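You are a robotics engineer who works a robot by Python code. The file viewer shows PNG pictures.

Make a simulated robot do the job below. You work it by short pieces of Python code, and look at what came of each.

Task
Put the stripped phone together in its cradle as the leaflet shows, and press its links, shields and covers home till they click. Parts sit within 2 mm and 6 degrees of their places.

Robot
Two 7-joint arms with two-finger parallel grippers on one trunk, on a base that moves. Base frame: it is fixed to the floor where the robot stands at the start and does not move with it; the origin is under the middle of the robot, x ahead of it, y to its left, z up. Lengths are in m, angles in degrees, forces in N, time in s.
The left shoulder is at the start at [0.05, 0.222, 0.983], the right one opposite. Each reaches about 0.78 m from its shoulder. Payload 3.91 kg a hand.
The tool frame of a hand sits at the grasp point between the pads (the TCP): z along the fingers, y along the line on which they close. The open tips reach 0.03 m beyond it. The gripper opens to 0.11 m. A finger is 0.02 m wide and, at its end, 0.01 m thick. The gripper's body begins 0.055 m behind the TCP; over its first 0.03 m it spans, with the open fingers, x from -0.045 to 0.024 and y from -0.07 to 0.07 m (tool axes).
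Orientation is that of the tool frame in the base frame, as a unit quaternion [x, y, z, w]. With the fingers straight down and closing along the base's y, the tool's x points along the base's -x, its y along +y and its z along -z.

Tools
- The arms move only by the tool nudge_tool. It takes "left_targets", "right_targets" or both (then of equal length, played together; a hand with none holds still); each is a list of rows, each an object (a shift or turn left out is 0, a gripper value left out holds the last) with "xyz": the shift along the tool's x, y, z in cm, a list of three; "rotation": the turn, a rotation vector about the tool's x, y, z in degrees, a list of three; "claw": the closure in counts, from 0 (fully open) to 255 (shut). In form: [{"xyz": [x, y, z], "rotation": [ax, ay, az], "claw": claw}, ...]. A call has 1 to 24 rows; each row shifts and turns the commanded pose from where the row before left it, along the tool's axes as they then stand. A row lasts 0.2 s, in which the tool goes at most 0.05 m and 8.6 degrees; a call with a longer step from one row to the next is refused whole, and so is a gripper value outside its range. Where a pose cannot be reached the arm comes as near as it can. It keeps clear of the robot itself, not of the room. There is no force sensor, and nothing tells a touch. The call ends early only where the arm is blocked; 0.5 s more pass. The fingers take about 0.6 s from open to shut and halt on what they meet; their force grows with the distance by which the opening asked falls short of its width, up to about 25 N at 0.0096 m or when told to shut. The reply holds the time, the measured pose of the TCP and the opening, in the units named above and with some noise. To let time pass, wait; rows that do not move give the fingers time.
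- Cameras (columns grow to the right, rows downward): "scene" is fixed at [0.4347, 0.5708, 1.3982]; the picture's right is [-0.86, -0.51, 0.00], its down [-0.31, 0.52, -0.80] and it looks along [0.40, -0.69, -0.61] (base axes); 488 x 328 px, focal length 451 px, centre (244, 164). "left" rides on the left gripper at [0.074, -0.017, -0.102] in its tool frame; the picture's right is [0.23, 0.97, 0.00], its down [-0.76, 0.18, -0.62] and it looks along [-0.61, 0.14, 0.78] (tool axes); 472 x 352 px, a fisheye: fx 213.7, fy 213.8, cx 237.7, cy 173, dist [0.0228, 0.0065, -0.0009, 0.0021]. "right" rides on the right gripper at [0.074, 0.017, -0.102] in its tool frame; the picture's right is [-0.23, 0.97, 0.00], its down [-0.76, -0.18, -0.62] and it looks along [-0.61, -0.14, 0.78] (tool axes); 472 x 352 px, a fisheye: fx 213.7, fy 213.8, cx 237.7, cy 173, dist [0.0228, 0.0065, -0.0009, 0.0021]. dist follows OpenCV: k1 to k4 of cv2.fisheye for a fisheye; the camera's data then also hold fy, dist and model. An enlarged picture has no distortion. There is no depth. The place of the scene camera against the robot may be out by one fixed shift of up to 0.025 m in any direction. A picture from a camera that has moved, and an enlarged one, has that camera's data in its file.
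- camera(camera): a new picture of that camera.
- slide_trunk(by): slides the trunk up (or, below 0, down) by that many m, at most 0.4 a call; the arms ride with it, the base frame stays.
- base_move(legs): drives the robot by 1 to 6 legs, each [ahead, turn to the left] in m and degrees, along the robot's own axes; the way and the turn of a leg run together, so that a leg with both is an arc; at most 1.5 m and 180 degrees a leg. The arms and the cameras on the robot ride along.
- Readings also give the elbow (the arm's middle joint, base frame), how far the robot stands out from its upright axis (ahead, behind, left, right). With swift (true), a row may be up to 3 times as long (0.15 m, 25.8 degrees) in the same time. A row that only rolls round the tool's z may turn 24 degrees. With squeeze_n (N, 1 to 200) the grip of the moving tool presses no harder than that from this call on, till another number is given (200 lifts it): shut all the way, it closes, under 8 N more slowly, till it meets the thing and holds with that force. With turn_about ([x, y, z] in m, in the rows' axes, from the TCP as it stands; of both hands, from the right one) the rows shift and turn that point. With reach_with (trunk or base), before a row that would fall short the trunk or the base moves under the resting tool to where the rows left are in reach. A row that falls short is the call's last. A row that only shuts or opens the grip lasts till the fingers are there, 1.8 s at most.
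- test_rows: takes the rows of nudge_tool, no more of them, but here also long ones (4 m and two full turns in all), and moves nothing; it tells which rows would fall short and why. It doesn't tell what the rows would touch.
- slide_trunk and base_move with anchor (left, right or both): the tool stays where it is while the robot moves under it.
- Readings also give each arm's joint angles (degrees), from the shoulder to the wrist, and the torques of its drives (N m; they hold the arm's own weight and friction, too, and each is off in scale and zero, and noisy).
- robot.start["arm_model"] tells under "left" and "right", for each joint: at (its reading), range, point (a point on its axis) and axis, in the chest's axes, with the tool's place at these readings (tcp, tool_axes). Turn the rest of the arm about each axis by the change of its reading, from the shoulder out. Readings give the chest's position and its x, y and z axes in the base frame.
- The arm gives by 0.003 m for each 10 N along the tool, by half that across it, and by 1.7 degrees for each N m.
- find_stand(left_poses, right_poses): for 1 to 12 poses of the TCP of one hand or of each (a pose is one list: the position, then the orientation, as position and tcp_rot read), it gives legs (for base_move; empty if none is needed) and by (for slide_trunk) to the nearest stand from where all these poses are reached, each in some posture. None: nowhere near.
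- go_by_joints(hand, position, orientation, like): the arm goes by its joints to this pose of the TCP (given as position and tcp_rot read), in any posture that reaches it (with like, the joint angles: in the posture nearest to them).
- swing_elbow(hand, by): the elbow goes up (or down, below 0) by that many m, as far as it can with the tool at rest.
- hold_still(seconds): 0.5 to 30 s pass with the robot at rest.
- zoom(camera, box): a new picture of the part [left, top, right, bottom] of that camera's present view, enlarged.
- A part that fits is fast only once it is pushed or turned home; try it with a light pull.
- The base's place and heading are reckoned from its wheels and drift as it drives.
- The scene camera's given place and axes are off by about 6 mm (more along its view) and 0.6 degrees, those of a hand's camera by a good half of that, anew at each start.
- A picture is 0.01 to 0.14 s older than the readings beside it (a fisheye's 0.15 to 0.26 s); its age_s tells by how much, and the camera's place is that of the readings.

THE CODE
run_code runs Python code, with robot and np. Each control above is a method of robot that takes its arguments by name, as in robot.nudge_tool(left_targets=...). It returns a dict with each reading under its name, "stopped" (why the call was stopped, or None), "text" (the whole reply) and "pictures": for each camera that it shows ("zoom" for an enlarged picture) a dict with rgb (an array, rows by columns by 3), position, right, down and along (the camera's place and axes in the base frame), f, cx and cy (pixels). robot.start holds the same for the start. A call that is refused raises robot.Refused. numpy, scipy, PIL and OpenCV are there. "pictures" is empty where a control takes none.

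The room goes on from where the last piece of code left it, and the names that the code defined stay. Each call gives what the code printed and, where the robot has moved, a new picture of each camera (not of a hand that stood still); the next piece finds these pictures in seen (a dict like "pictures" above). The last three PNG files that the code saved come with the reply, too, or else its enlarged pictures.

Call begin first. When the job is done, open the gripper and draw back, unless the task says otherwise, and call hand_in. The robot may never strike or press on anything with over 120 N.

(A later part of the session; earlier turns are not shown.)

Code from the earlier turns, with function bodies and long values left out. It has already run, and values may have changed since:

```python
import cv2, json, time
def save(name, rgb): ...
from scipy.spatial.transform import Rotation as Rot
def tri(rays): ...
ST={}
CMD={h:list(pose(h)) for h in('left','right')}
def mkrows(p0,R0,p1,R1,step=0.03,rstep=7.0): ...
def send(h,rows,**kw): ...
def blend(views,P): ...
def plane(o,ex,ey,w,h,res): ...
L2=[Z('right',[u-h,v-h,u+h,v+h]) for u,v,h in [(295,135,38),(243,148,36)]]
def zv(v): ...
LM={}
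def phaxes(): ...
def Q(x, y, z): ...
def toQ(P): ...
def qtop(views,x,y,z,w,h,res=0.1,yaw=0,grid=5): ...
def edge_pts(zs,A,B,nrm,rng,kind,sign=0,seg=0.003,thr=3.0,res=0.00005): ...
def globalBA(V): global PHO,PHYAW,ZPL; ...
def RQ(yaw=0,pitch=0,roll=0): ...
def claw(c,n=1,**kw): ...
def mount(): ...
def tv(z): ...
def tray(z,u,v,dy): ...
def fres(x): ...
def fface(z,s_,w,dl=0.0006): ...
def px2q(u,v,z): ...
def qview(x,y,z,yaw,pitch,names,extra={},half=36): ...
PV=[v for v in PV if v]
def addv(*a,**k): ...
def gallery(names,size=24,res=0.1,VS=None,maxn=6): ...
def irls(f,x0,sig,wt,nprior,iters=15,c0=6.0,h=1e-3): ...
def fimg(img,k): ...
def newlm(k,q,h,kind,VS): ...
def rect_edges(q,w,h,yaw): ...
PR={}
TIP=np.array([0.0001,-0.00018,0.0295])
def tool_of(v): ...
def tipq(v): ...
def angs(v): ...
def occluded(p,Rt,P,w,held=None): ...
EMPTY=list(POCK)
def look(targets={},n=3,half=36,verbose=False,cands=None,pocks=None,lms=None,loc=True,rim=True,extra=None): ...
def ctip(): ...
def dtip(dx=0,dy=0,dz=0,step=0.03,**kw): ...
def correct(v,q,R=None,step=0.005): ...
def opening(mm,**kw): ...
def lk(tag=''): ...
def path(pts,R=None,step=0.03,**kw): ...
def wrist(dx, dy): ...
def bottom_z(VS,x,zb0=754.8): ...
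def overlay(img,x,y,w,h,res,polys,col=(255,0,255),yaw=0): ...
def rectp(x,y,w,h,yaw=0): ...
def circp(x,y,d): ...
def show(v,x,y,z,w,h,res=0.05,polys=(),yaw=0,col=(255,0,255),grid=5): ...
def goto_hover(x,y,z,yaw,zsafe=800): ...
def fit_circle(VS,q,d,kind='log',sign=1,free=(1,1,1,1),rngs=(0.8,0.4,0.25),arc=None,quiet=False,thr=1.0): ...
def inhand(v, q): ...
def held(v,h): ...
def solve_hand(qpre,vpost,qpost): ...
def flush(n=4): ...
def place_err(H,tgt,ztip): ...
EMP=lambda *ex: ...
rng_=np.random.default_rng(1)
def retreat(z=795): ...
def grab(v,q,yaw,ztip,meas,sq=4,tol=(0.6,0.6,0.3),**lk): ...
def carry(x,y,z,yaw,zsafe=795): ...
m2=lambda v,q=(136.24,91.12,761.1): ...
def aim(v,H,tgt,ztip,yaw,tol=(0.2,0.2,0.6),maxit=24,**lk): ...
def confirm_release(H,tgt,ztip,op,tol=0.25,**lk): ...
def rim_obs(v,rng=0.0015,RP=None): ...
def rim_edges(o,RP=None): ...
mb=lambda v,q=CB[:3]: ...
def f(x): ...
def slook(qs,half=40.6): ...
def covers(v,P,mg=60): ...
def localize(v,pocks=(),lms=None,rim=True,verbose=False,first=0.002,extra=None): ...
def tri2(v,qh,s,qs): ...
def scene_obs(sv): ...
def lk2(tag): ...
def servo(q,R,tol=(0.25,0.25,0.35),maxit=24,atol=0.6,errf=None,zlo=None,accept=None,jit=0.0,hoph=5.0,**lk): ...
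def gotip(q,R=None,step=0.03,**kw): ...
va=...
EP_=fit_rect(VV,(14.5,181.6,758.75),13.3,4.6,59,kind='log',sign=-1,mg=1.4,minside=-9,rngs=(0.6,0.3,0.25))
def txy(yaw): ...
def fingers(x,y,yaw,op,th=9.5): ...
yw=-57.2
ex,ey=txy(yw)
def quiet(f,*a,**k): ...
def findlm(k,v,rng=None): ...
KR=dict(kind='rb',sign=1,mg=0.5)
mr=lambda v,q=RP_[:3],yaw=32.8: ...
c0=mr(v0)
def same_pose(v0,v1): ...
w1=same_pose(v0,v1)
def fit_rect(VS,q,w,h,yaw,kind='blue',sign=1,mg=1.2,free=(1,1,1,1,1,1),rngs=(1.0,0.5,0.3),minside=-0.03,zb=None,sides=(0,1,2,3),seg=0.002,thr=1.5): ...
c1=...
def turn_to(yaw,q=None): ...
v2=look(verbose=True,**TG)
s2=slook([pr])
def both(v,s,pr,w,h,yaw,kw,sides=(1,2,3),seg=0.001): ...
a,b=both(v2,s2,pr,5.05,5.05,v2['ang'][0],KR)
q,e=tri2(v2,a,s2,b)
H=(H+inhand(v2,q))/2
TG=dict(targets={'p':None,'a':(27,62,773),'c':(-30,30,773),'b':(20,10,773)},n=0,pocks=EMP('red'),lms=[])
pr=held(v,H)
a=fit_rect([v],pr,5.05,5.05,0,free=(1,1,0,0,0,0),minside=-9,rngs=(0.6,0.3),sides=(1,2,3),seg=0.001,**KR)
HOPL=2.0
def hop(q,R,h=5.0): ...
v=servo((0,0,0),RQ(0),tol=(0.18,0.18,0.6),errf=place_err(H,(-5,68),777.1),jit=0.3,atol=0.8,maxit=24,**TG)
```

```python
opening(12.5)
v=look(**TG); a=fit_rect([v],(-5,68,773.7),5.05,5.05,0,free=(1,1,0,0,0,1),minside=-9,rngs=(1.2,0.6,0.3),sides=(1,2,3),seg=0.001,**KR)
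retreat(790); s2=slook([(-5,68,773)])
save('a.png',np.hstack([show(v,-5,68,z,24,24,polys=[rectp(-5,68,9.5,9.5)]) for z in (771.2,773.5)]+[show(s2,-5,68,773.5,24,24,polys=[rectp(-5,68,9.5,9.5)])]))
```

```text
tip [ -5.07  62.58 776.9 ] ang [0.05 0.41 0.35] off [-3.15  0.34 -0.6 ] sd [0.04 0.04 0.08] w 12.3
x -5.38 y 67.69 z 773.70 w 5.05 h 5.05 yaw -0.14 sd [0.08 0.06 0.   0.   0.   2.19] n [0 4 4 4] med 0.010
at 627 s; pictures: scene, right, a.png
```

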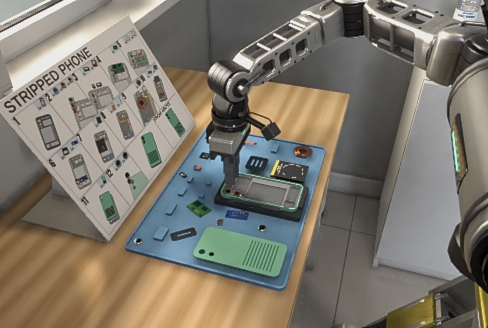

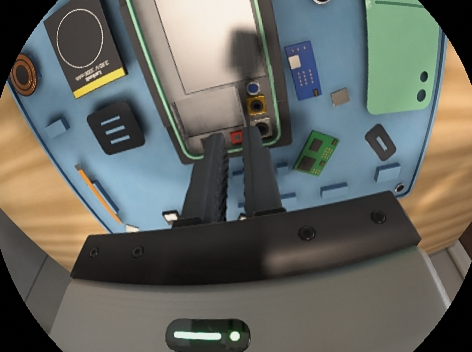

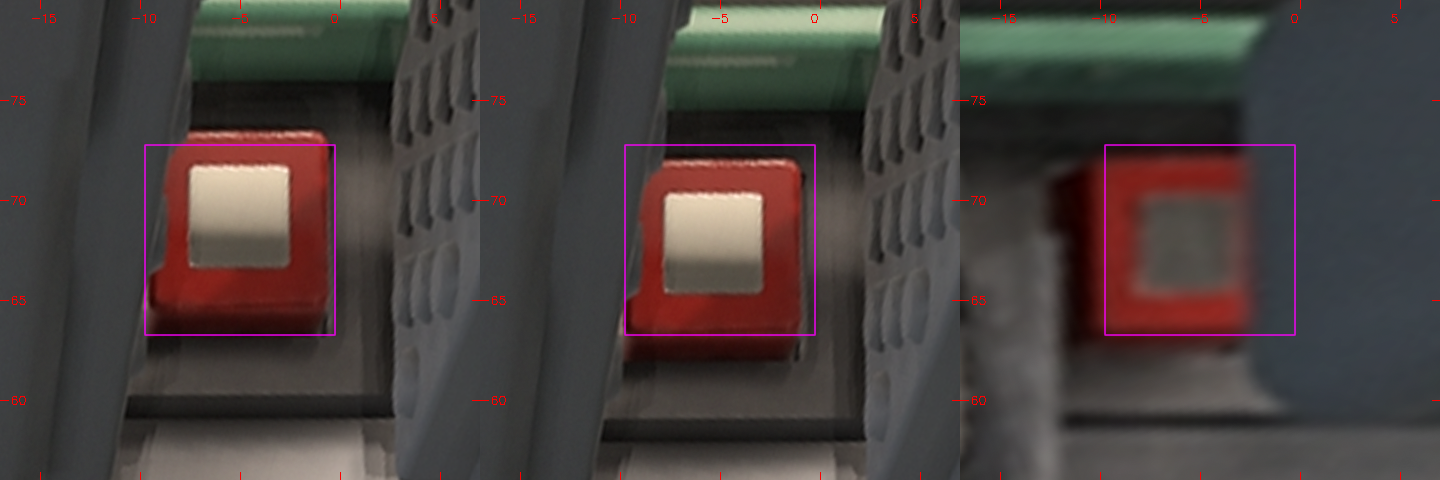

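```python
EMPTY.remove('red')
OFF=np.array([-2.5,0.2,-0.2])
yw=59.05-90; ex,ey=txy(yw); g=EP_[:2]+ex*3.0
opening(12)
goto_hover(g[0]-OFF[0],g[1],768,yw)
TR=dict(targets={'p':(*EP_[:2],758.9),'l':(50,160,762),'t':(10,72,776),'g':(-75,110,757)},n=0,pocks=['ear'],lms=['gb','link','ear'])
HOPL=1.0
v=servo((*g,761.2),RQ(yw),tol=(0.45,0.45,0.6),verbose=True,**TR)
me=lambda v,q=EP_[:3],yaw=yw,sides=(1,2,3): fit_rect([v],q,5.04,13.1,yaw,free=(1,1,0,0,0,0),minside=-9,rngs=(1.0,0.5,0.3),sides=sides,seg=0.001,kind='log',sign=-1,mg=1.7)
print(me(v))
save('a.png',show(v,*EP_[:3],36,36,polys=fingers(*v['tip'][:2],yw,12)+[rectp(*EP_[:2],8.7,17.7,yw)],yaw=yw))
```

```text
shift [-0.3   0.95  0.3 ] edges ear1:2/-0.31 ear2:5/-0.03 ear3:5/0.07 r:6/-0.19 t:17/0.04 lm {'link': 0.11, 'ear': 0.02}
tip [ 12.59 179.18 767.95] ang [-30.76  -0.17   0.31] off [-2.87  0.18 -0.05] sd [0.06 0.04 0.09] w 12.3
shift [-0.44  0.93  0.84] edges ear1:2/-0.35 ear2:5/-0.03 ear3:5/0.08 r:7/-0.27 t:17/0.06 lm {'link': 0.11, 'ear': 0.01}
tip [ 12.22 180.22 761.63] ang [-30.79  -0.17   0.3 ] off [-3.24  1.22  0.56] sd [0.06 0.04 0.09] w 12.3
shift [-0.25  0.63  0.54] edges ear0:1/-0.21 ear1:2/-0.12 ear2:5/-0.04 ear3:5/0.07 r:6/-0.29 t:17/0.03 lm {'link': 0.07, 'ear': 0.01}
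tip [ 12.61 179.27 761.55] ang [-30.73  -0.04   0.36] off [-3.16  1.21  0.48] sd [0.05 0.04 0.09] w 12.3
  ok after 2 e [-0.35  0.27  0.35] a [-0.33  0.14 -0.23]
x 14.50 y 181.58 z 758.99 w 5.04 h 13.10 yaw -30.95 sd [0.08 0.11 0.   0.   0.   0.  ] n [0 9 1 1] med 0.005
[ 14.5046 181.5815 758.9919   5.04    13.1    -30.95  ]
at 634 s; pictures: scene, right, a.png
```

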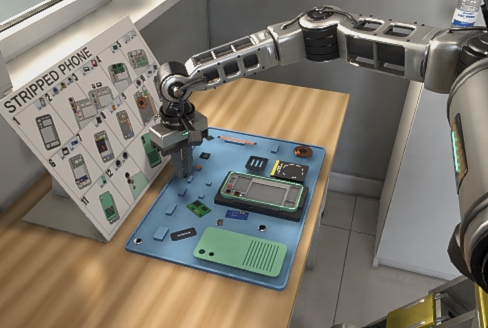

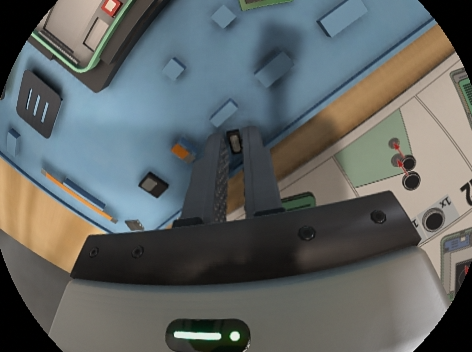

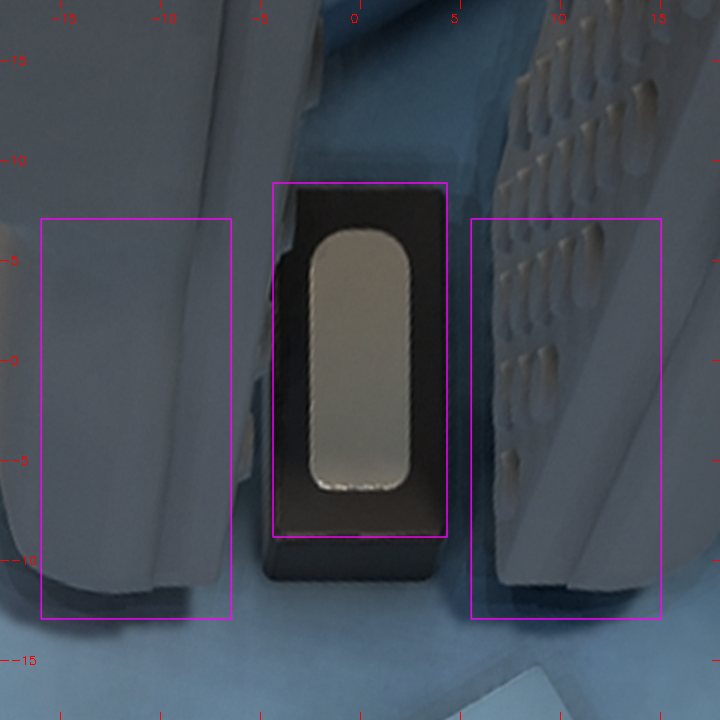

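```python
def crop(z,x,y,w,h,k): 
    im=z['rgb'][::-1,::-1]; x,y=x/1.8,y/1.8
    return cv2.resize(im[int(y-h/2):int(y-h/2)+h,int(x-w/2):int(x-w/2)+w],None,fx=k,fy=k,interpolation=cv2.INTER_LANCZOS4)
LZ=globals().get('L2')
a=crop(L2[1],1315-850,408,100,70,8); b=crop(L2[1],1228-850,123,100,70,8)
save('a.png',np.hstack([a,b]))
save('b.png',np.hstack([qtop(zv(vv),*EP_[:3],24,14,0.04,yaw=59.05,grid=0) for vv in (PV[0],PV[5],va)]))
```

```text
at 634 s; pictures: a.png, b.png
```

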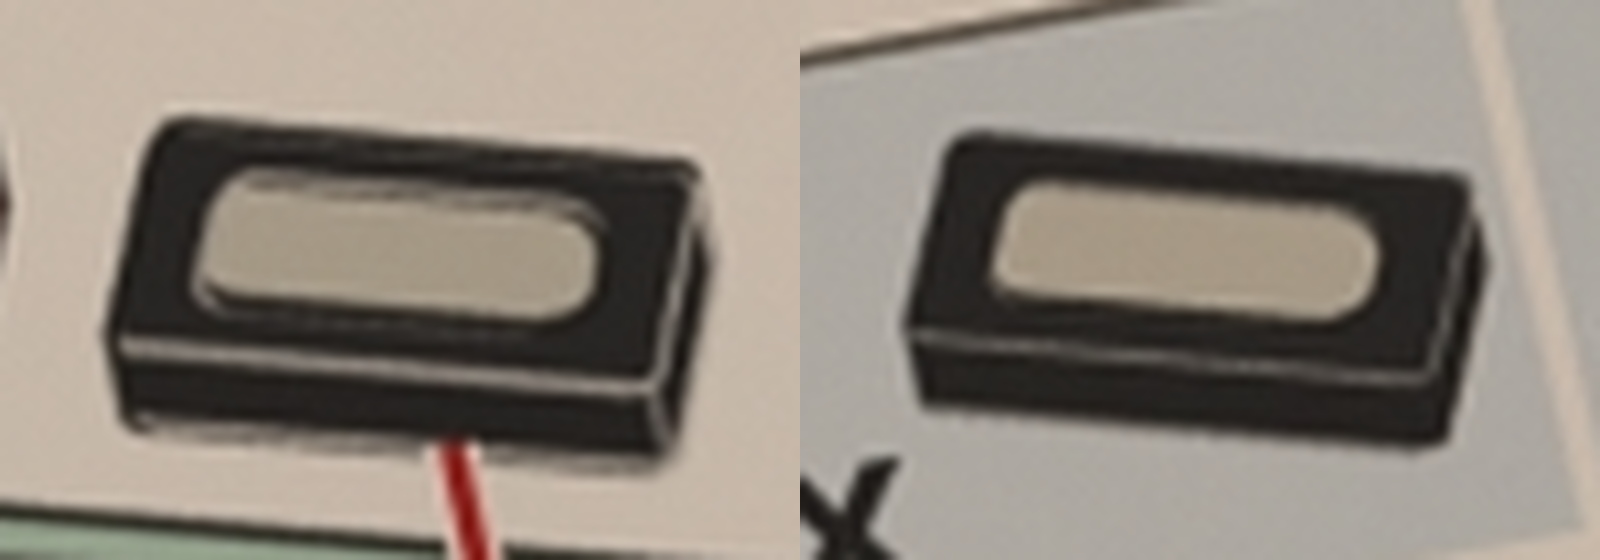

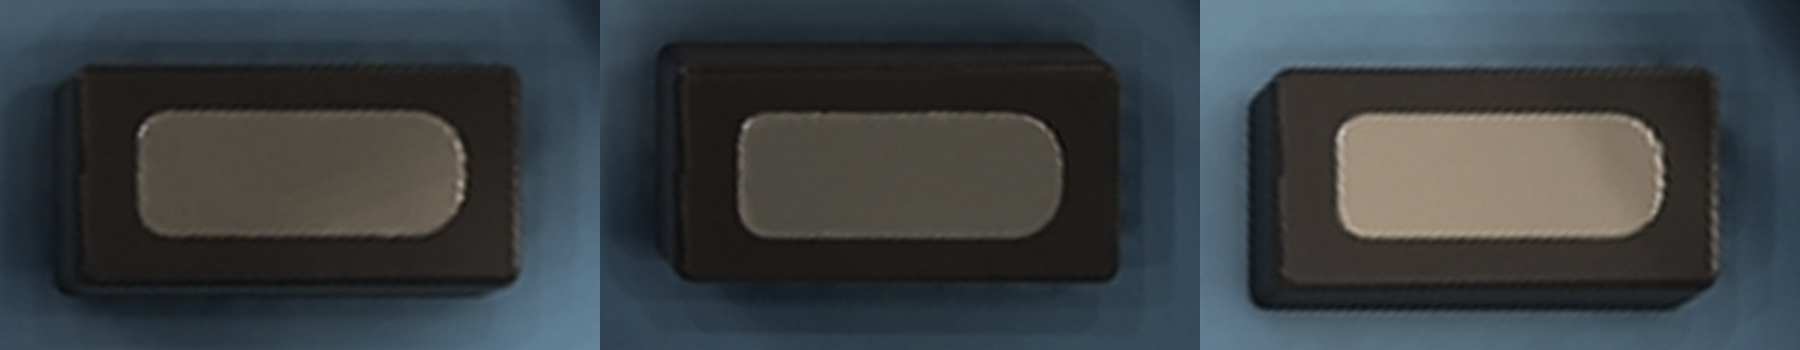

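```python
def close_on(meas,TRk,sq=4,drop=(),dz=None):
    v0=look(**TRk); c0=meas(v0)
    r=claw(255,squeeze_n=sq); print('width',r['right_width'])
    k=dict(TRk); k['lms']=[l for l in k.get('lms',[]) if l not in drop]
    v0b=dict(v0); localize(v0b,pocks=k.get('pocks',[]),lms=k['lms'])      # same marks, before and after
    v1=look(**k)
    dR=v0['R']@v0b['R'].T; v1['o']=v0['o']+dR@(v1['o']-v0b['o']); v1['R']=dR@v1['R']; v1['tip']=tipq(v1); print('hand moved',np.round(v1['tip']-v0['tip'],2))
    c1=meas(v1); H=solve_hand(c0[:3],v1,c1[:3]); print('H',(H-TIP)*1000,'direct',(inhand(v1,c1[:3])-TIP)*1000)
    return v0,v1,c0,c1,H
dtip(dz=-4.0,step=0.001); flush(2)
v=look(**TR)
if abs(v['tip'][2]-757.35)<0.45:
    v0,v1,c0,c1,H=close_on(me,TR,drop=['ear'])
    save('a.png',np.hstack([show(vv,*EP_[:3],26,26,polys=[rectp(*EP_[:2],8.7,17.7,yw),rectp(*EP_[:2],5.04,13.1,yw)],yaw=yw) for vv in (v0,v1)]))
```

```text
tip [ 11.57 178.78 757.71] ang [-30.74  -0.18   0.31] off [-4.2   0.73  0.64] sd [0.06 0.04 0.08] w 12.3
tip [ 11.62 178.79 757.72] ang [-30.73  -0.18   0.31] off [-4.15  0.74  0.65] sd [0.06 0.04 0.08] w 12.3
x 14.52 y 181.56 z 758.99 w 5.04 h 13.10 yaw -30.95 sd [0.08 0.11 0.   0.   0.   0.  ] n [0 9 1 1] med 0.005
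width 0.0081
tip [ 11.9  178.72 757.68] ang [-30.75  -0.19   0.28] off [-3.86  0.66  0.61] sd [0.13 0.05 0.13] w 8.0
hand moved [-0.02 -0.03  0.04]
x 13.88 y 182.42 z 758.99 w 5.04 h 13.10 yaw -30.95 sd [0.08 0.11 0.   0.   0.   0.  ] n [0 9 1 1] med 0.010
H [-3.8935  0.0196 -1.8978] direct [-4.302  -0.0769 -1.2242]
at 638 s; pictures: scene, right, a.png
```

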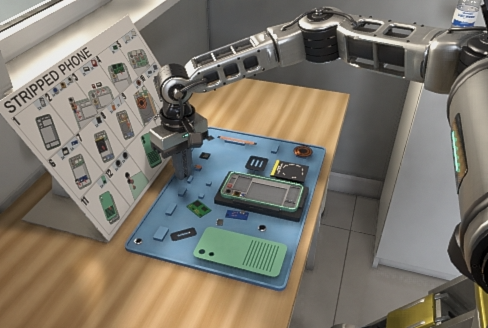

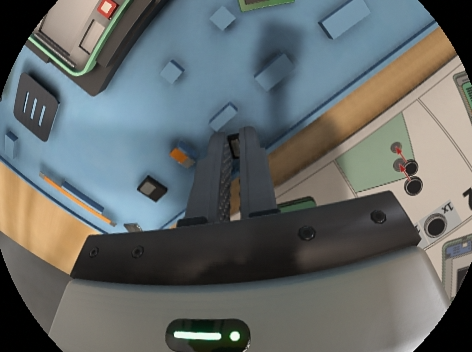

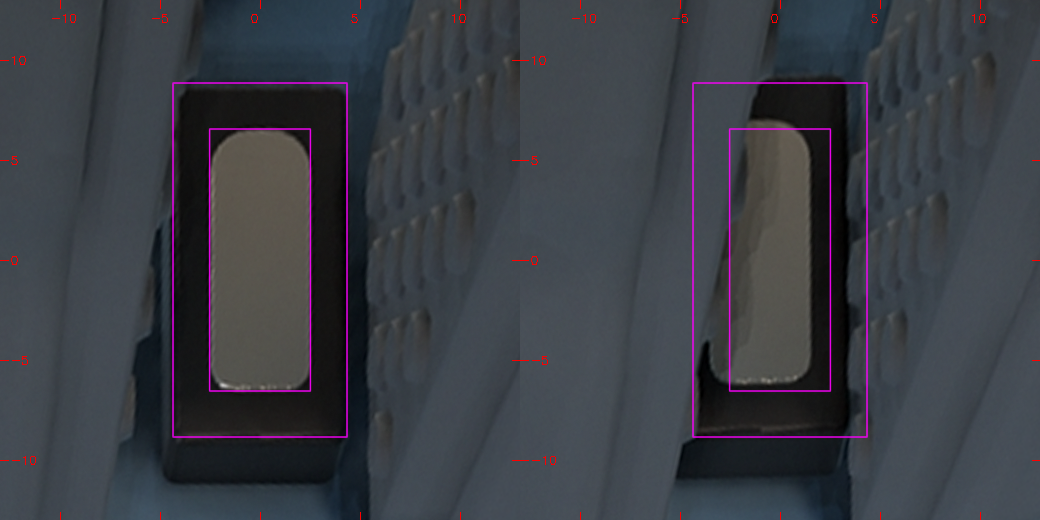

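```python
LM.pop('ear')
dtip(dz=6,step=0.002); gotip((*ctip()[:2],797),step=0.01); turn_to(-90,(13,68,797)); gotip((13,68,783),step=0.006)
TG=dict(targets={'p':None,'a':(-22,62,773),'c':(20,30,773),'b':(-20,15,773)},n=0,pocks=EMP('ear'),lms=[])
v=look(verbose=True,**TG); pr=held(v,H); print(pr); me(v,pr,v['ang'][0])
HOPL=1.6
v=aim(v,H,(14,67.93),777.1,-90,tol=(0.2,0.2,0.6),jit=0.25,atol=0.7,**TG); print(v['info'])
pr=held(v,H); a=me(v,pr,v['ang'][0])
save('a.png',np.hstack([show(v,14,68,z,30,24,polys=[rectp(14,68,18.5,9.5)]) for z in (771.2,pr[2]-4.5,pr[2]-0.2)]))
```

```text
shift [ 0.55 -0.19 -0.99] edges bat1:9/0.03 bat3:12/-0.02 l:24/0.03 main2:14/-0.08 main3:5/0.06 r:16/-0.02 t:9/-0.03 lm {}
tip [  9.7   68.85 782.61] ang [-90.15  -0.12   0.16] off [-3.3   0.85 -0.39] sd [0.07 0.03 0.11] w 8.0
[ 13.5863  68.8544 784.5184]
x 13.60 y 68.89 z 784.52 w 5.04 h 13.10 yaw -90.15 sd [0.12 0.06 0.   0.   0.   0.  ] n [0 9 1 1] med 0.008
tip [ 10.11  67.31 776.83] ang [-90.08  -0.18   0.26] off [-3.31  0.23 -1.16] sd [0.08 0.04 0.11] w 8.0
m0 a  13 tip [  9.85  68.14 777.18] ang [-90.13  -0.1    0.19] off [-3.57  0.45 -1.07] sd [0.07 0.03 0.11] w 8.0
m0 a 332 tip [ 10.79  68.39 777.61] ang [-90.17   0.23  -0.46] off [-2.76  0.8  -0.6 ] sd [0.07 0.03 0.11] w 8.0
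m1 a 137 tip [ 10.93  68.04 777.91] ang [-89.86   0.01  -0.2 ] off [-2.39  0.62 -0.13] sd [0.07 0.03 0.11] w 8.0
tip [  9.78  67.79 776.47] ang [-89.75   0.02  -0.29] off [-2.6   0.67 -0.58] sd [0.08 0.04 0.11] w 8.0
m0 a 195 tip [ 10.56  67.49 778.05] ang [-89.85   0.08   0.27] off [-2.47  0.14  0.24] sd [0.07 0.04 0.11] w 8.0
m1 a 128 tip [  8.97  68.3  777.27] ang [-89.85   0.13   0.2 ] off [-3.99  0.88 -0.38] sd [0.07 0.03 0.11] w 8.0
m1 a  71 tip [ 10.45  67.76 776.29] ang [-89.91   0.05   0.15] off [-2.67  0.39 -1.34] sd [0.07 0.03 0.11] w 8.0
m1 a  36 tip [  9.48  68.61 777.02] ang [-90.11   0.06  -0.1 ] off [-3.59  1.22 -0.71] sd [0.08 0.03 0.11] w 8.0
m2 a 355 tip [ 10.24  68.38 777.41] ang [-90.19   0.08  -0.11] off [-2.9   1.07 -0.33] sd [0.07 0.04 0.11] w 8.0
m1 a  98 tip [ 10.77  66.86 776.95] ang [-90.22  -0.01  -0.1 ] off [-2.36 -0.41 -0.75] sd [0.07 0.03 0.11] w 8.0
m2 a 232 tip [ 10.23  67.29 776.49] ang [-89.59   0.02  -0.05] off [-2.81 -0.04 -1.18] sd [0.08 0.04 0.11] w 8.0
m0 a 195 tip [ 10.25  67.79 778.34] ang [-90.08   0.1   -0.12] off [-2.71  0.42  0.66] sd [0.07 0.04 0.11] w 8.0
tip [ 10.31  67.74 776.23] ang [-90.12   0.02  -0.06] off [-2.64  0.37 -0.46] sd [0.07 0.04 0.11] w 8.0
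m1 a 220 tip [  9.98  68.25 777.38] ang [-90.12   0.09  -0.08] off [-3.    0.81 -0.21] sd [0.07 0.03 0.11] w 8.0
m0 a 261 tip [ 10.17  67.78 776.82] ang [-89.64  -0.39   0.05] off [-2.85  0.35 -0.73] sd [0.07 0.04 0.11] w 8.0
  ok after 15 e [ 0.05 -0.11 -0.28] a [ 0.37  0.14 -0.36]
shift [0.38 0.16 0.02] edges bat1:9/0.04 bat3:13/0.02 l:23/0.03 main2:14/-0.04 main3:7/0.02 r:14/0.01 t:9/-0.01 lm {}
x 14.06 y 67.86 z 778.74 w 5.04 h 13.10 yaw -89.64 sd [0.12 0.06 0.   0.   0.   0.  ] n [0 9 1 1] med 0.004
at 682 s; pictures: scene, right, a.png
```

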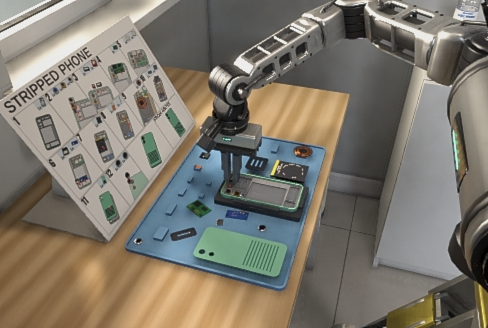

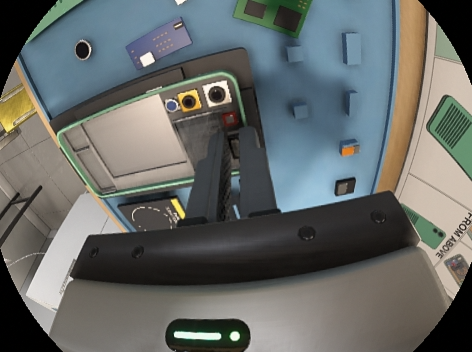

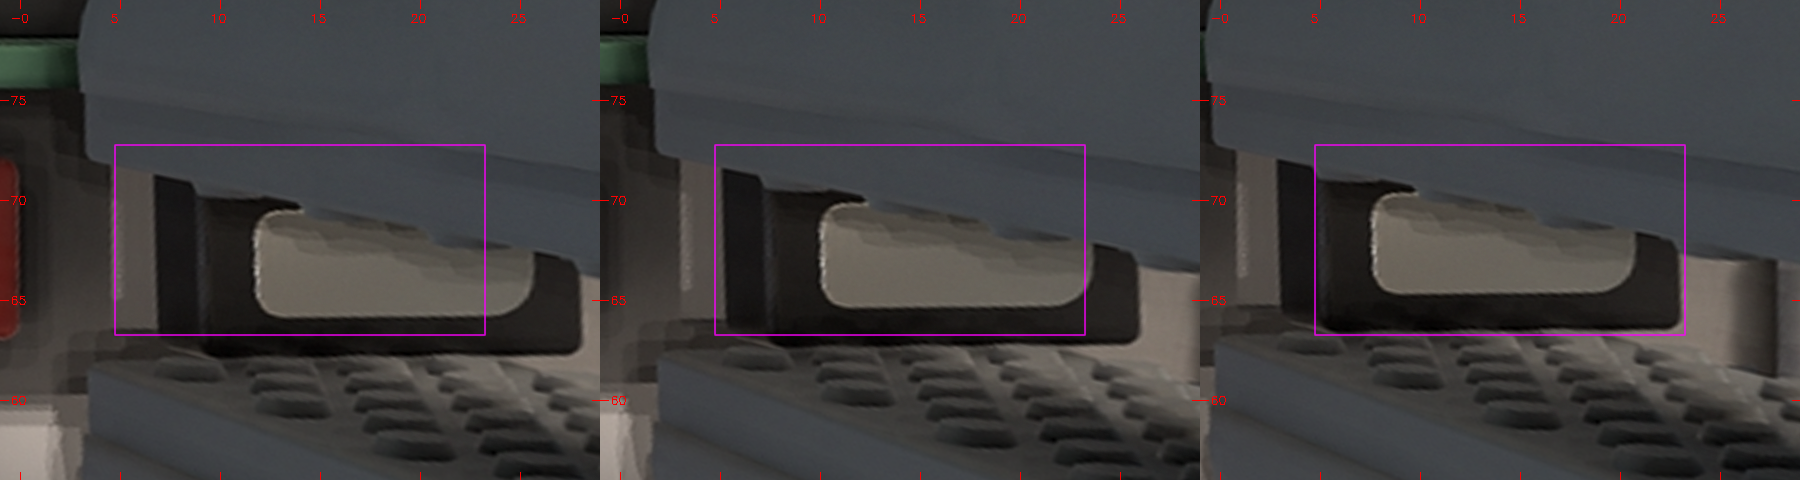

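```python
opening(12.5)
v=look(**TG); a=me(v,(14,68,773.8),-90)
retreat(795); s2=slook([(5,62,773)])
save('a.png',np.hstack([show(v,14,68,z,30,24,polys=[rectp(14,68,18.5,9.5)]) for z in (771.2,773.6)]+[show(s2,14,68,773.6,30,24,polys=[rectp(14,68,18.5,9.5)])]))
save('b.png',cv2.resize(s2['zs'][0]['rgb'][70:270,100:400],None,fx=4,fy=4,interpolation=cv2.INTER_CUBIC))
```

```text
tip [ 10.21  67.77 776.78] ang [-89.64  -0.39   0.04] off [-2.81  0.35 -0.76] sd [0.07 0.03 0.11] w 12.3
x 13.73 y 67.84 z 773.80 w 5.04 h 13.10 yaw -90.00 sd [0.12 0.06 0.   0.   0.   0.  ] n [0 9 1 1] med 0.024
at 685 s; pictures: scene, right, a.png, b.png
```

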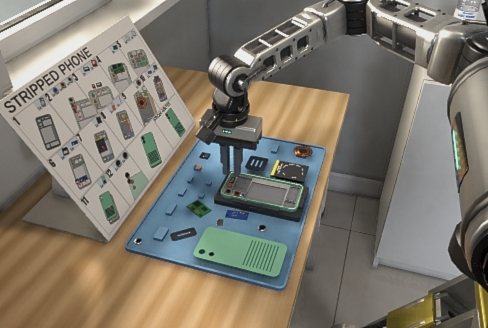

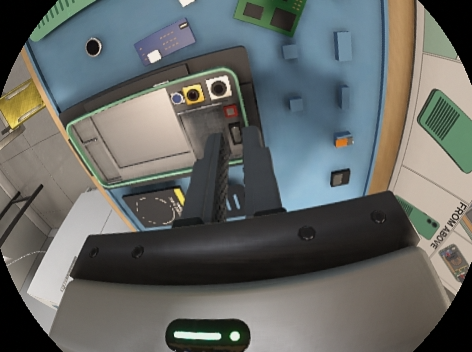

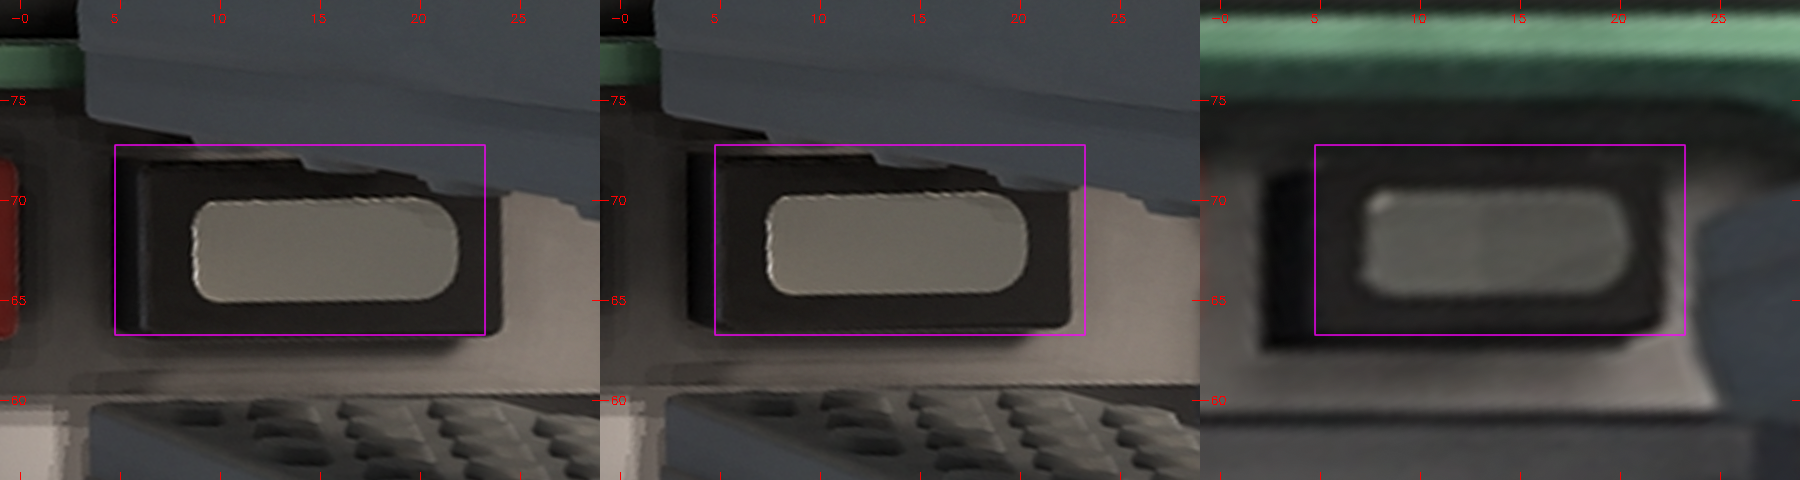

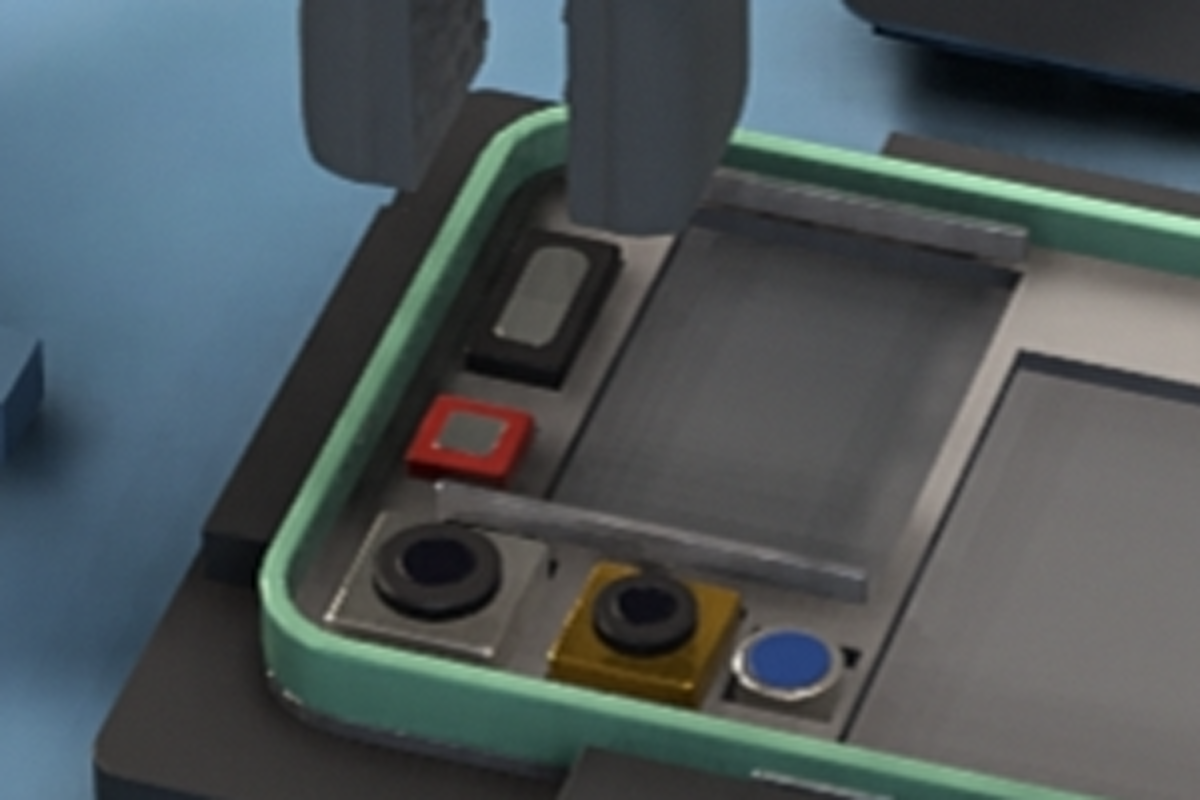

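```python
EMPTY.remove('ear')
def blob(v,q,R3,kind='gb',half=1.35,res=0.05):
    """centroid of a bright pad near q (phone frame); R3 = part axes in phone frame"""
    P=Q(*q); zs=[z for z in zv(v) if covers(dict(zs={0:z},o=v['o'],R=v['R']),P,15)]
    if not zs: return None
    rt,up=phaxes(); B=np.array([rt,up,[0,0,1]]).T@R3
    n=int(2*half/res); img=blend(zs,plane(P,B[:,0],B[:,1],n,n,res/1000)).astype(np.float32)
    g=img[...,0]-(img[...,2] if kind=='bb' else img[...,2]*0.5+img[...,1]*0.5); g=cv2.GaussianBlur(g,(0,0),1.5)
    lo,hi=np.percentile(g,30),np.percentile(g,97)
    if hi-lo<8: return None
    m=(g>(lo+hi)/2).astype(np.uint8); k,lab,st,cen=cv2.connectedComponentsWithStats(m)
    if k<2: return None
    j=1+np.argmin([np.hypot(*(c-n/2+.5))-(st[i+1,4]>100)*100 for i,c in enumerate(cen[1:])]); ar=st[j,4]*res*res
    if not 0.7<ar<2.6 or st[j,0]==0 or st[j,1]==0 or st[j,0]+st[j,2]==n or st[j,1]+st[j,3]==n: return None
    d=(cen[j]+.5-n/2)*res
    return np.array(q)+R3[:,0]*d[0]+R3[:,1]*d[1]
def Rz(y): return Rot.from_euler('z',y,degrees=True).as_matrix()
def pad_model(VS,c,yaw,w,h,z,kind):
    v=VS[0]; img=qtop(zv(v),*c[:2],z,w,h,0.1,yaw,0).astype(np.float32); g=img[...,0]-(img[...,2] if kind=='bb' else img[...,2]*0.5+img[...,1]*0.5)
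    k,lab,st,cen=cv2.connectedComponentsWithStats((g>0.55*np.percentile(g,99.5)).astype(np.uint8)); out=[]
    for i in range(1,k):
        if not 70<st[i,4]<260 or max(st[i,2],st[i,3])>22: continue
        b=np.array([(cen[i][0]+.5)*0.1-w/2,h/2-(cen[i][1]+.5)*0.1,0]); q=np.array([c[0],c[1],z])+Rz(yaw)@b; rs=[]
        for vv in VS:
            p=blob(vv,q,Rz(yaw),kind)
            if p is not None: d=Q(*p)-vv['o']; rs.append((vv['o'],d/np.linalg.norm(d)))
        if len(rs)>=2: out.append(Rz(yaw).T@(toQ(tri(rs)[0])-[c[0],c[1],0]))
    return np.array(out)
MB=PR['main']; PM=pad_model(PV[:4],MB,MB[5],43,29,757.0,'gb'); print(np.round(PM,2))
save('a.png',np.hstack([qtop(zv(vv),*MB[:2],756.45,50,36,0.06,MB[5]) for vv in PV[:2]]))
yw=MB[5]+90; opening(35)
goto_hover(MB[0]-OFF[0],MB[1],768,yw)
```

```text
[[-17.89  -6.14 757.15]
 [-14.89  -6.13 757.16]
 [  1.1   -6.12 757.15]
 [  4.1   -6.12 757.15]
 [  7.09  -6.12 757.16]
 [ 10.1   -6.1  757.16]
 [-17.88  -9.14 757.14]
 [-14.88  -9.13 757.16]
 [  1.11  -9.12 757.15]
 [  4.1   -9.12 757.15]
 [  7.1   -9.11 757.17]
 [ 10.09  -9.11 757.17]
 [-17.87 -12.13 757.14]
 [-14.88 -12.14 757.14]
 [  1.1  -12.12 757.16]
 [  4.1  -12.12 757.16]
 [  7.1  -12.11 757.16]
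 [ 10.1  -12.1  757.17]]
at 689 s; pictures: scene, right, a.png
```

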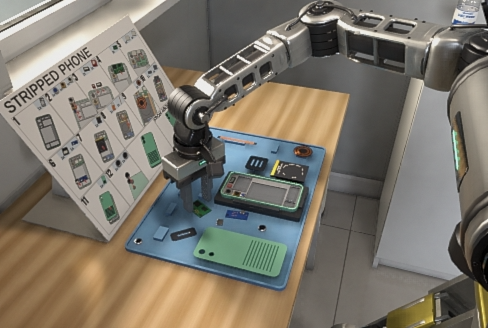

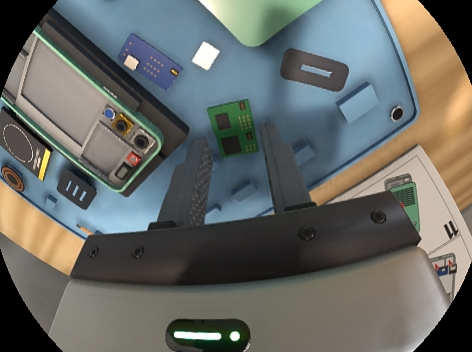

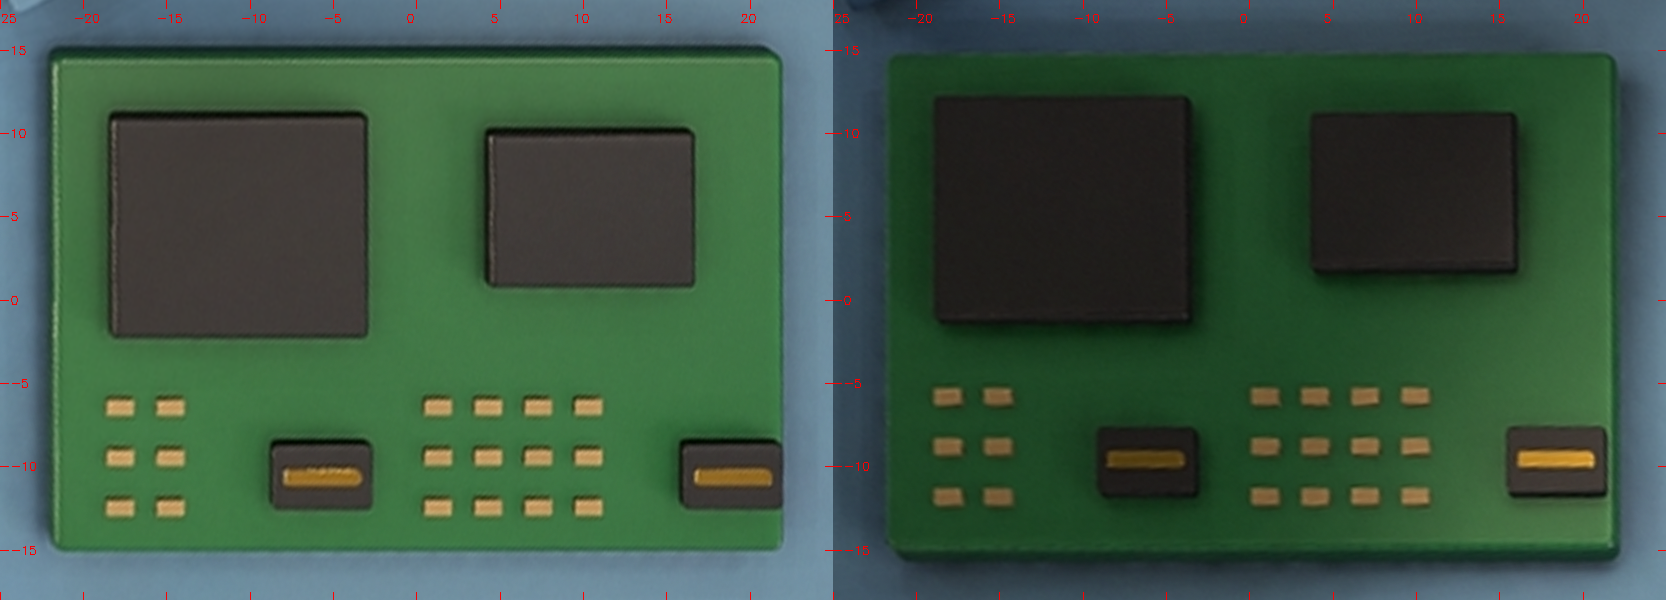

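```python
PMm=np.array([[x_,y_,0] for y_ in(-6,-9,-12) for x_ in(-18,-15,1,4,7,10)],float)
def fit_pads(VS,M,x0,kind,sig=(3,3,1,5,0.5,1),half=1.35,verbose=True):
    """x = x,y,z(pad tops),yaw,roll,pitch"""
    x=np.array(x0,float); x00=x.copy()
    RR=lambda y:Rz(y[3])@Rot.from_euler('xy',y[4:6],degrees=True).as_matrix()
    for it in range(3):
        ob=[]
        for v in VS:
            o=toQ(v['o'])
            for m in M:
                p=blob(v,x[:3]+RR(x)@m,RR(x),kind,half=half if it else 1.6)
                if p is not None: ob.append((m,o,(p-o)/np.linalg.norm(p-o)))
        if len(ob)<4: print('few'); return x
        Mm,O,D=[np.array([o[i] for o in ob]) for i in range(3)]
        f=lambda y:np.r_[np.cross(y[:3]+Mm@RR(y).T-O,D).ravel(),(y-x00)/np.maximum(sig,1e-4)]
        x,cov=irls(f,x,0.025,1,6,c0=30)
    if verbose: print('x %.2f y %.2f z %.2f yaw %.2f roll %.2f pitch %.2f'%tuple(x),'sd',np.round(np.sqrt(np.diag(cov)),2),len(ob),'rms %.3f'%np.sqrt(np.mean(f(x)[:-6]**2)))
    return x
B0=fit_pads(PV[:4],PMm,(*MB[:2],757.15,MB[5],0,0),'gb')
yw=B0[3]+90; g=B0[:2]
TR=dict(targets={'p':(*(g+Rz(B0[3])[:2,:2]@[-3,-5]),757),'t':(-25,65,776),'b':(-65,35,757),'c':(-143,111,755)},n=0,pocks=[],lms=['gb','bb','cov2'])
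HOPL=1.0
v=servo((*g,759.7),RQ(yw),tol=(0.6,0.6,0.6),verbose=True,**TR)
fit_pads([v],PMm,B0,'gb')
```

```text
x -71.01 y 110.11 z 757.16 yaw -118.73 roll 0.00 pitch -0.08 sd [0.   0.   0.02 0.02 0.15 0.04] 72 rms 0.018
shift [-0.72 -0.34  0.28] edges l:13/-0.05 t:12/0.06 lm {'gb': 0.01, 'bb': 0.2, 'cov2': 0.05}
tip [-71.51 110.7  767.88] ang [-28.73  -0.37   0.23] off [-3.15  0.57 -0.12] sd [0.05 0.05 0.12] w 35.0
shift [0.03 0.84 0.97] edges l:9/-0.07 t:12/0.07 lm {'gb': 0.02, 'bb': 0.15, 'cov2': 0.01}
tip [-72.05 109.25 760.24] ang [-28.74  -0.39   0.18] off [-4.    0.06  0.16] sd [0.05 0.05 0.11] w 35.0
shift [-1.1   0.5   1.12] edges l:10/-0.11 t:12/0.05 lm {'gb': 0.03, 'bb': 0.09, 'cov2': 0.12}
tip [-71.04 110.75 758.7 ] ang [-28.77  -0.39   0.13] off [-3.62  0.31 -0.39] sd [0.05 0.05 0.11] w 35.0
m1 a 149 shift [-0.66  0.1   0.32] edges l:10/-0.06 t:12/0.08 lm {'gb': 0.02, 'bb': 0.17, 'cov2': 0.02}
tip [-71.15 109.43 760.2 ] ang [-28.73  -0.05  -0.24] off [-3.73 -0.37  0.38] sd [0.05 0.05 0.11] w 35.0
shift [ 0.01 -0.13  0.34] edges l:10/-0.05 t:12/0.06 lm {'gb': 0.01, 'bb': 0.18, 'cov2': 0.01}
tip [-71.48 110.34 759.12] ang [-28.74   0.03  -0.25] off [-3.76 -0.4   0.3 ] sd [0.05 0.05 0.11] w 35.0
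  ok after 4 e [-0.47  0.23 -0.58] a [ 0.23 -0.1   0.01]
x -71.05 y 110.00 z 757.39 yaw -118.78 roll 0.12 pitch 0.09 sd [0.1  0.13 0.29 0.04 0.25 0.21] 18 rms 0.007
at 698 s; pictures: scene, right, 2681_zoom.png, 2682_zoom.png, 2683_zoom.png
```

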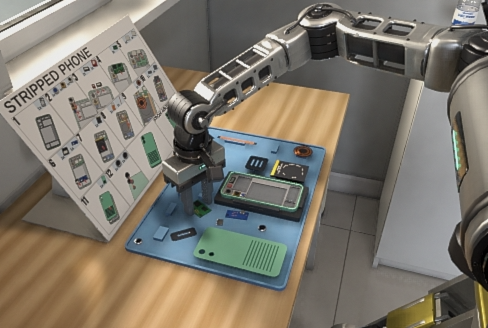

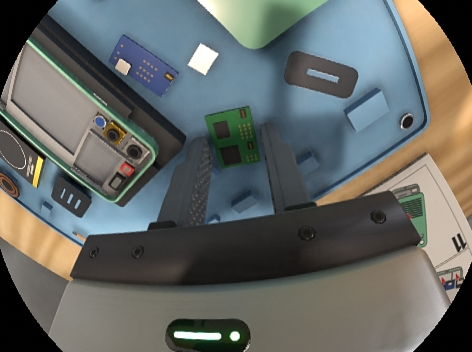

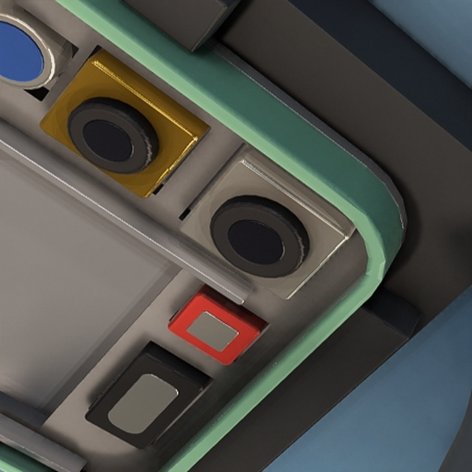

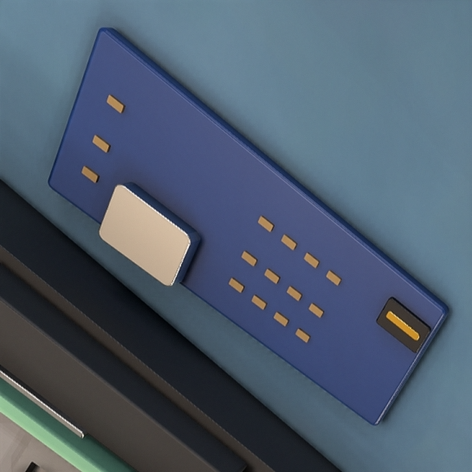

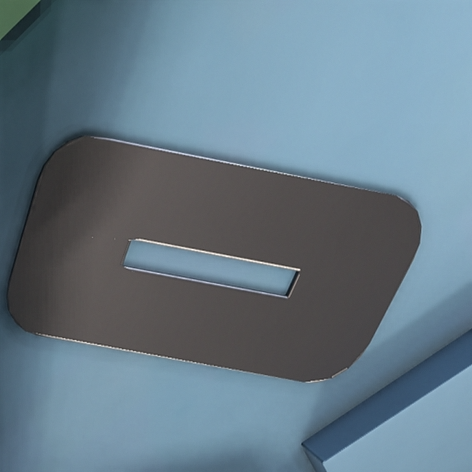

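```python
dtip(dz=-4.0,step=0.001); flush(2)
v=look(**TR)
mg=lambda v,x0=B0: fit_pads([v],PMm,x0,'gb',sig=(3,3,1e-3,5,1e-3,1e-3))
if 754.5<v['tip'][2]<755.35:
    v0,v1,c0,c1,H=close_on(mg,TR,drop=['gb'])
    fit_pads([v1],PMm,c1,'gb')
    save('a.png',np.hstack([show(vv,*B0[:2],756.45,44,54,0.07,polys=[rectp(*B0[:2],29.7,43.7,yw)],yaw=yw) for vv in (v0,v1)]))
```

```text
tip [-71.38 110.51 755.08] ang [-28.75  -0.01  -0.23] off [-3.66 -0.24  0.25] sd [0.05 0.05 0.11] w 35.0
tip [-71.4  110.5  755.07] ang [-28.74  -0.01  -0.23] off [-3.68 -0.24  0.24] sd [0.05 0.05 0.11] w 35.0
x -70.97 y 110.10 z 757.16 yaw -118.80 roll 0.00 pitch -0.08 sd [0.01 0.01 0.   0.04 0.   0.  ] 18 rms 0.025
width 0.0296
tip [-72.28 110.37 755.04] ang [-28.8    0.18  -0.05] off [-4.56 -0.37  0.22] sd [0.08 0.06 0.12] w 29.6
hand moved [-0.97 -0.12  0.06]
few
H [-0.4207 -1.329  -2.0287] direct [-0.4163 -1.3278 -2.0365]
few
at 702 s; pictures: scene, right, a.png
```

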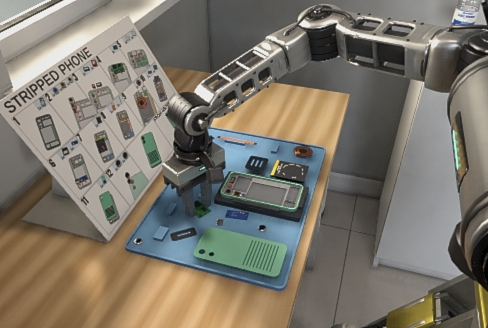

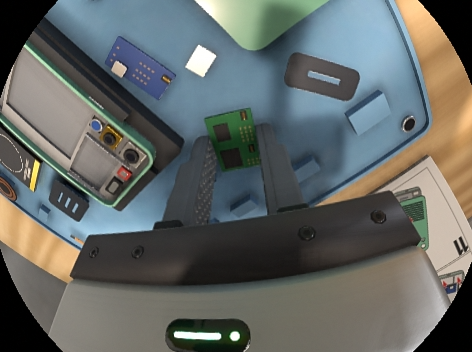

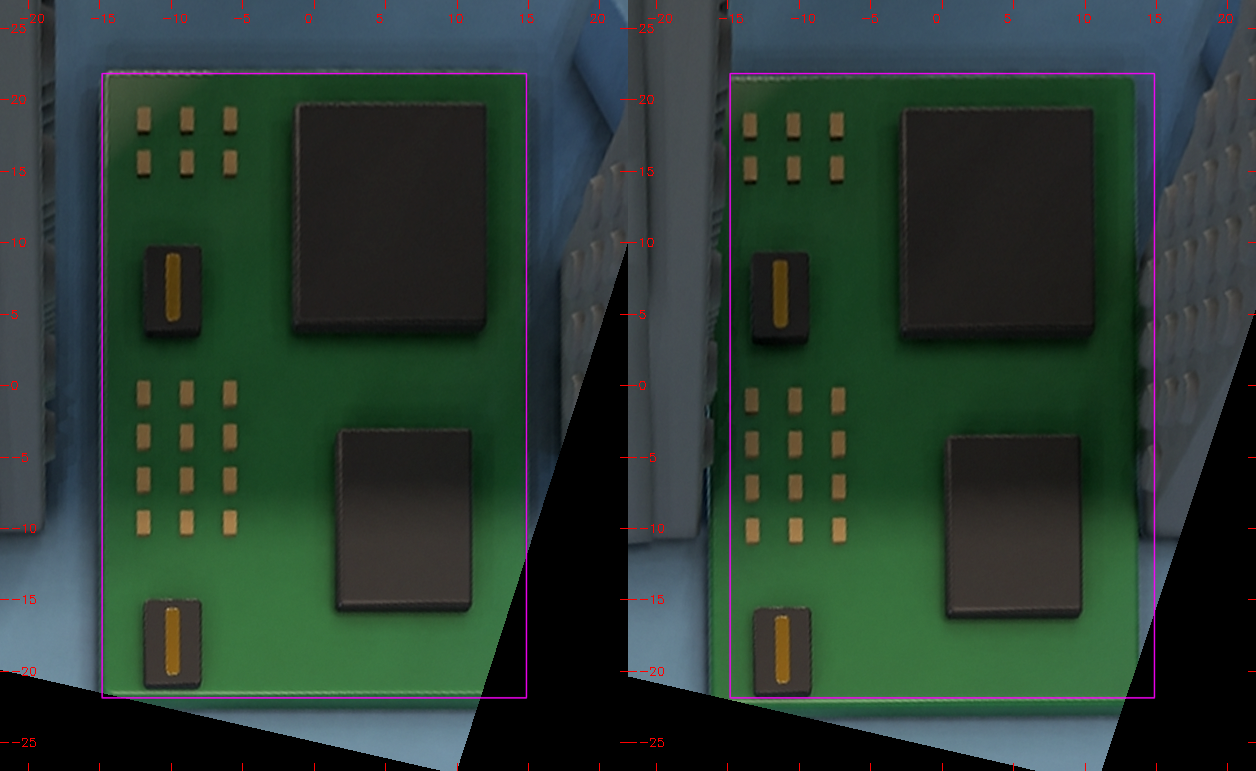

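```python
x0=B0.copy(); x0[:2]=v1['tip'][:2]+ex*0.0+txy(yw)[0]*0.2
c1=fit_pads([v1],PMm,x0,'gb',sig=(3,3,0.5,5,0.3,0.5)); H=inhand(v1,c1[:3]); dyaw=c1[3]-v1['ang'][0]; print((H-TIP)*1000,dyaw)
LM.pop('gb')
dtip(dz=6,step=0.002); gotip((*ctip()[:2],797),step=0.01); turn_to(-90,(-10,50,797)); turn_to(90,(13,45,797)); gotip((13,45,782),step=0.006)
TG=dict(targets={'p':(8,38,780),'a':(25,68,773),'b':(5,-45,773),'c':(-26,5,773)},n=0,pocks=['bat','spk','sub'],lms=[])
v2=look(verbose=True,**TG); pr=held(v2,H); s2=slook([pr])
x0=(*pr,v2['ang'][0]+dyaw,0,0); print(x0)
c2=fit_pads([v2],PMm,x0,'gb',sig=(3,3,1,5,0.5,1)); print((inhand(v2,c2[:3])-TIP)*1000,c2[3]-v2['ang'][0],v2['ang'])
save('a.png',np.hstack([show(vv,*c2[:2],c2[2]-0.7,54,44,0.07,polys=[rectp(*c2[:2],43.7,29.7,c2[3])]) for vv in (v2,s2)]))
```

```text
x -72.55 y 110.17 z 757.62 yaw -118.37 roll -0.11 pitch 0.35 sd [0.08 0.11 0.24 0.03 0.21 0.18] 18 rms 0.009
[ 0.2775  0.0511 -2.4978] -89.56957070483266
shift [-0.04  0.57 -0.59] edges b:8/0.03 bat1:6/-0.01 bat2:18/-0.05 l:9/0.05 r:20/0.08 spk2:5/-0.05 spk3:5/-0.06 sub1:4/0.08 sub2:14/0.03 sub3:9/0.04 t:6/0.01 lm {}
tip [  9.62  44.8  780.69] ang [90.03  0.22 -0.46] off [-3.38 -0.2  -1.31] sd [0.05 0.04 0.07] w 29.6
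(np.float64(9.887539614854944), np.float64(44.72671174656692), np.float64(783.1901257891824), np.float64(0.4632400138110171), 0, 0)
x 10.00 y 44.75 z 783.30 yaw 0.44 roll 0.31 pitch 0.01 sd [0.15 0.02 0.27 0.04 0.25 0.2 ] 18 rms 0.005
[ 0.3896  0.0249 -2.6032] -89.59197761657835 [90.0328  0.2205 -0.4589]
at 717 s; pictures: scene, right, a.png
```

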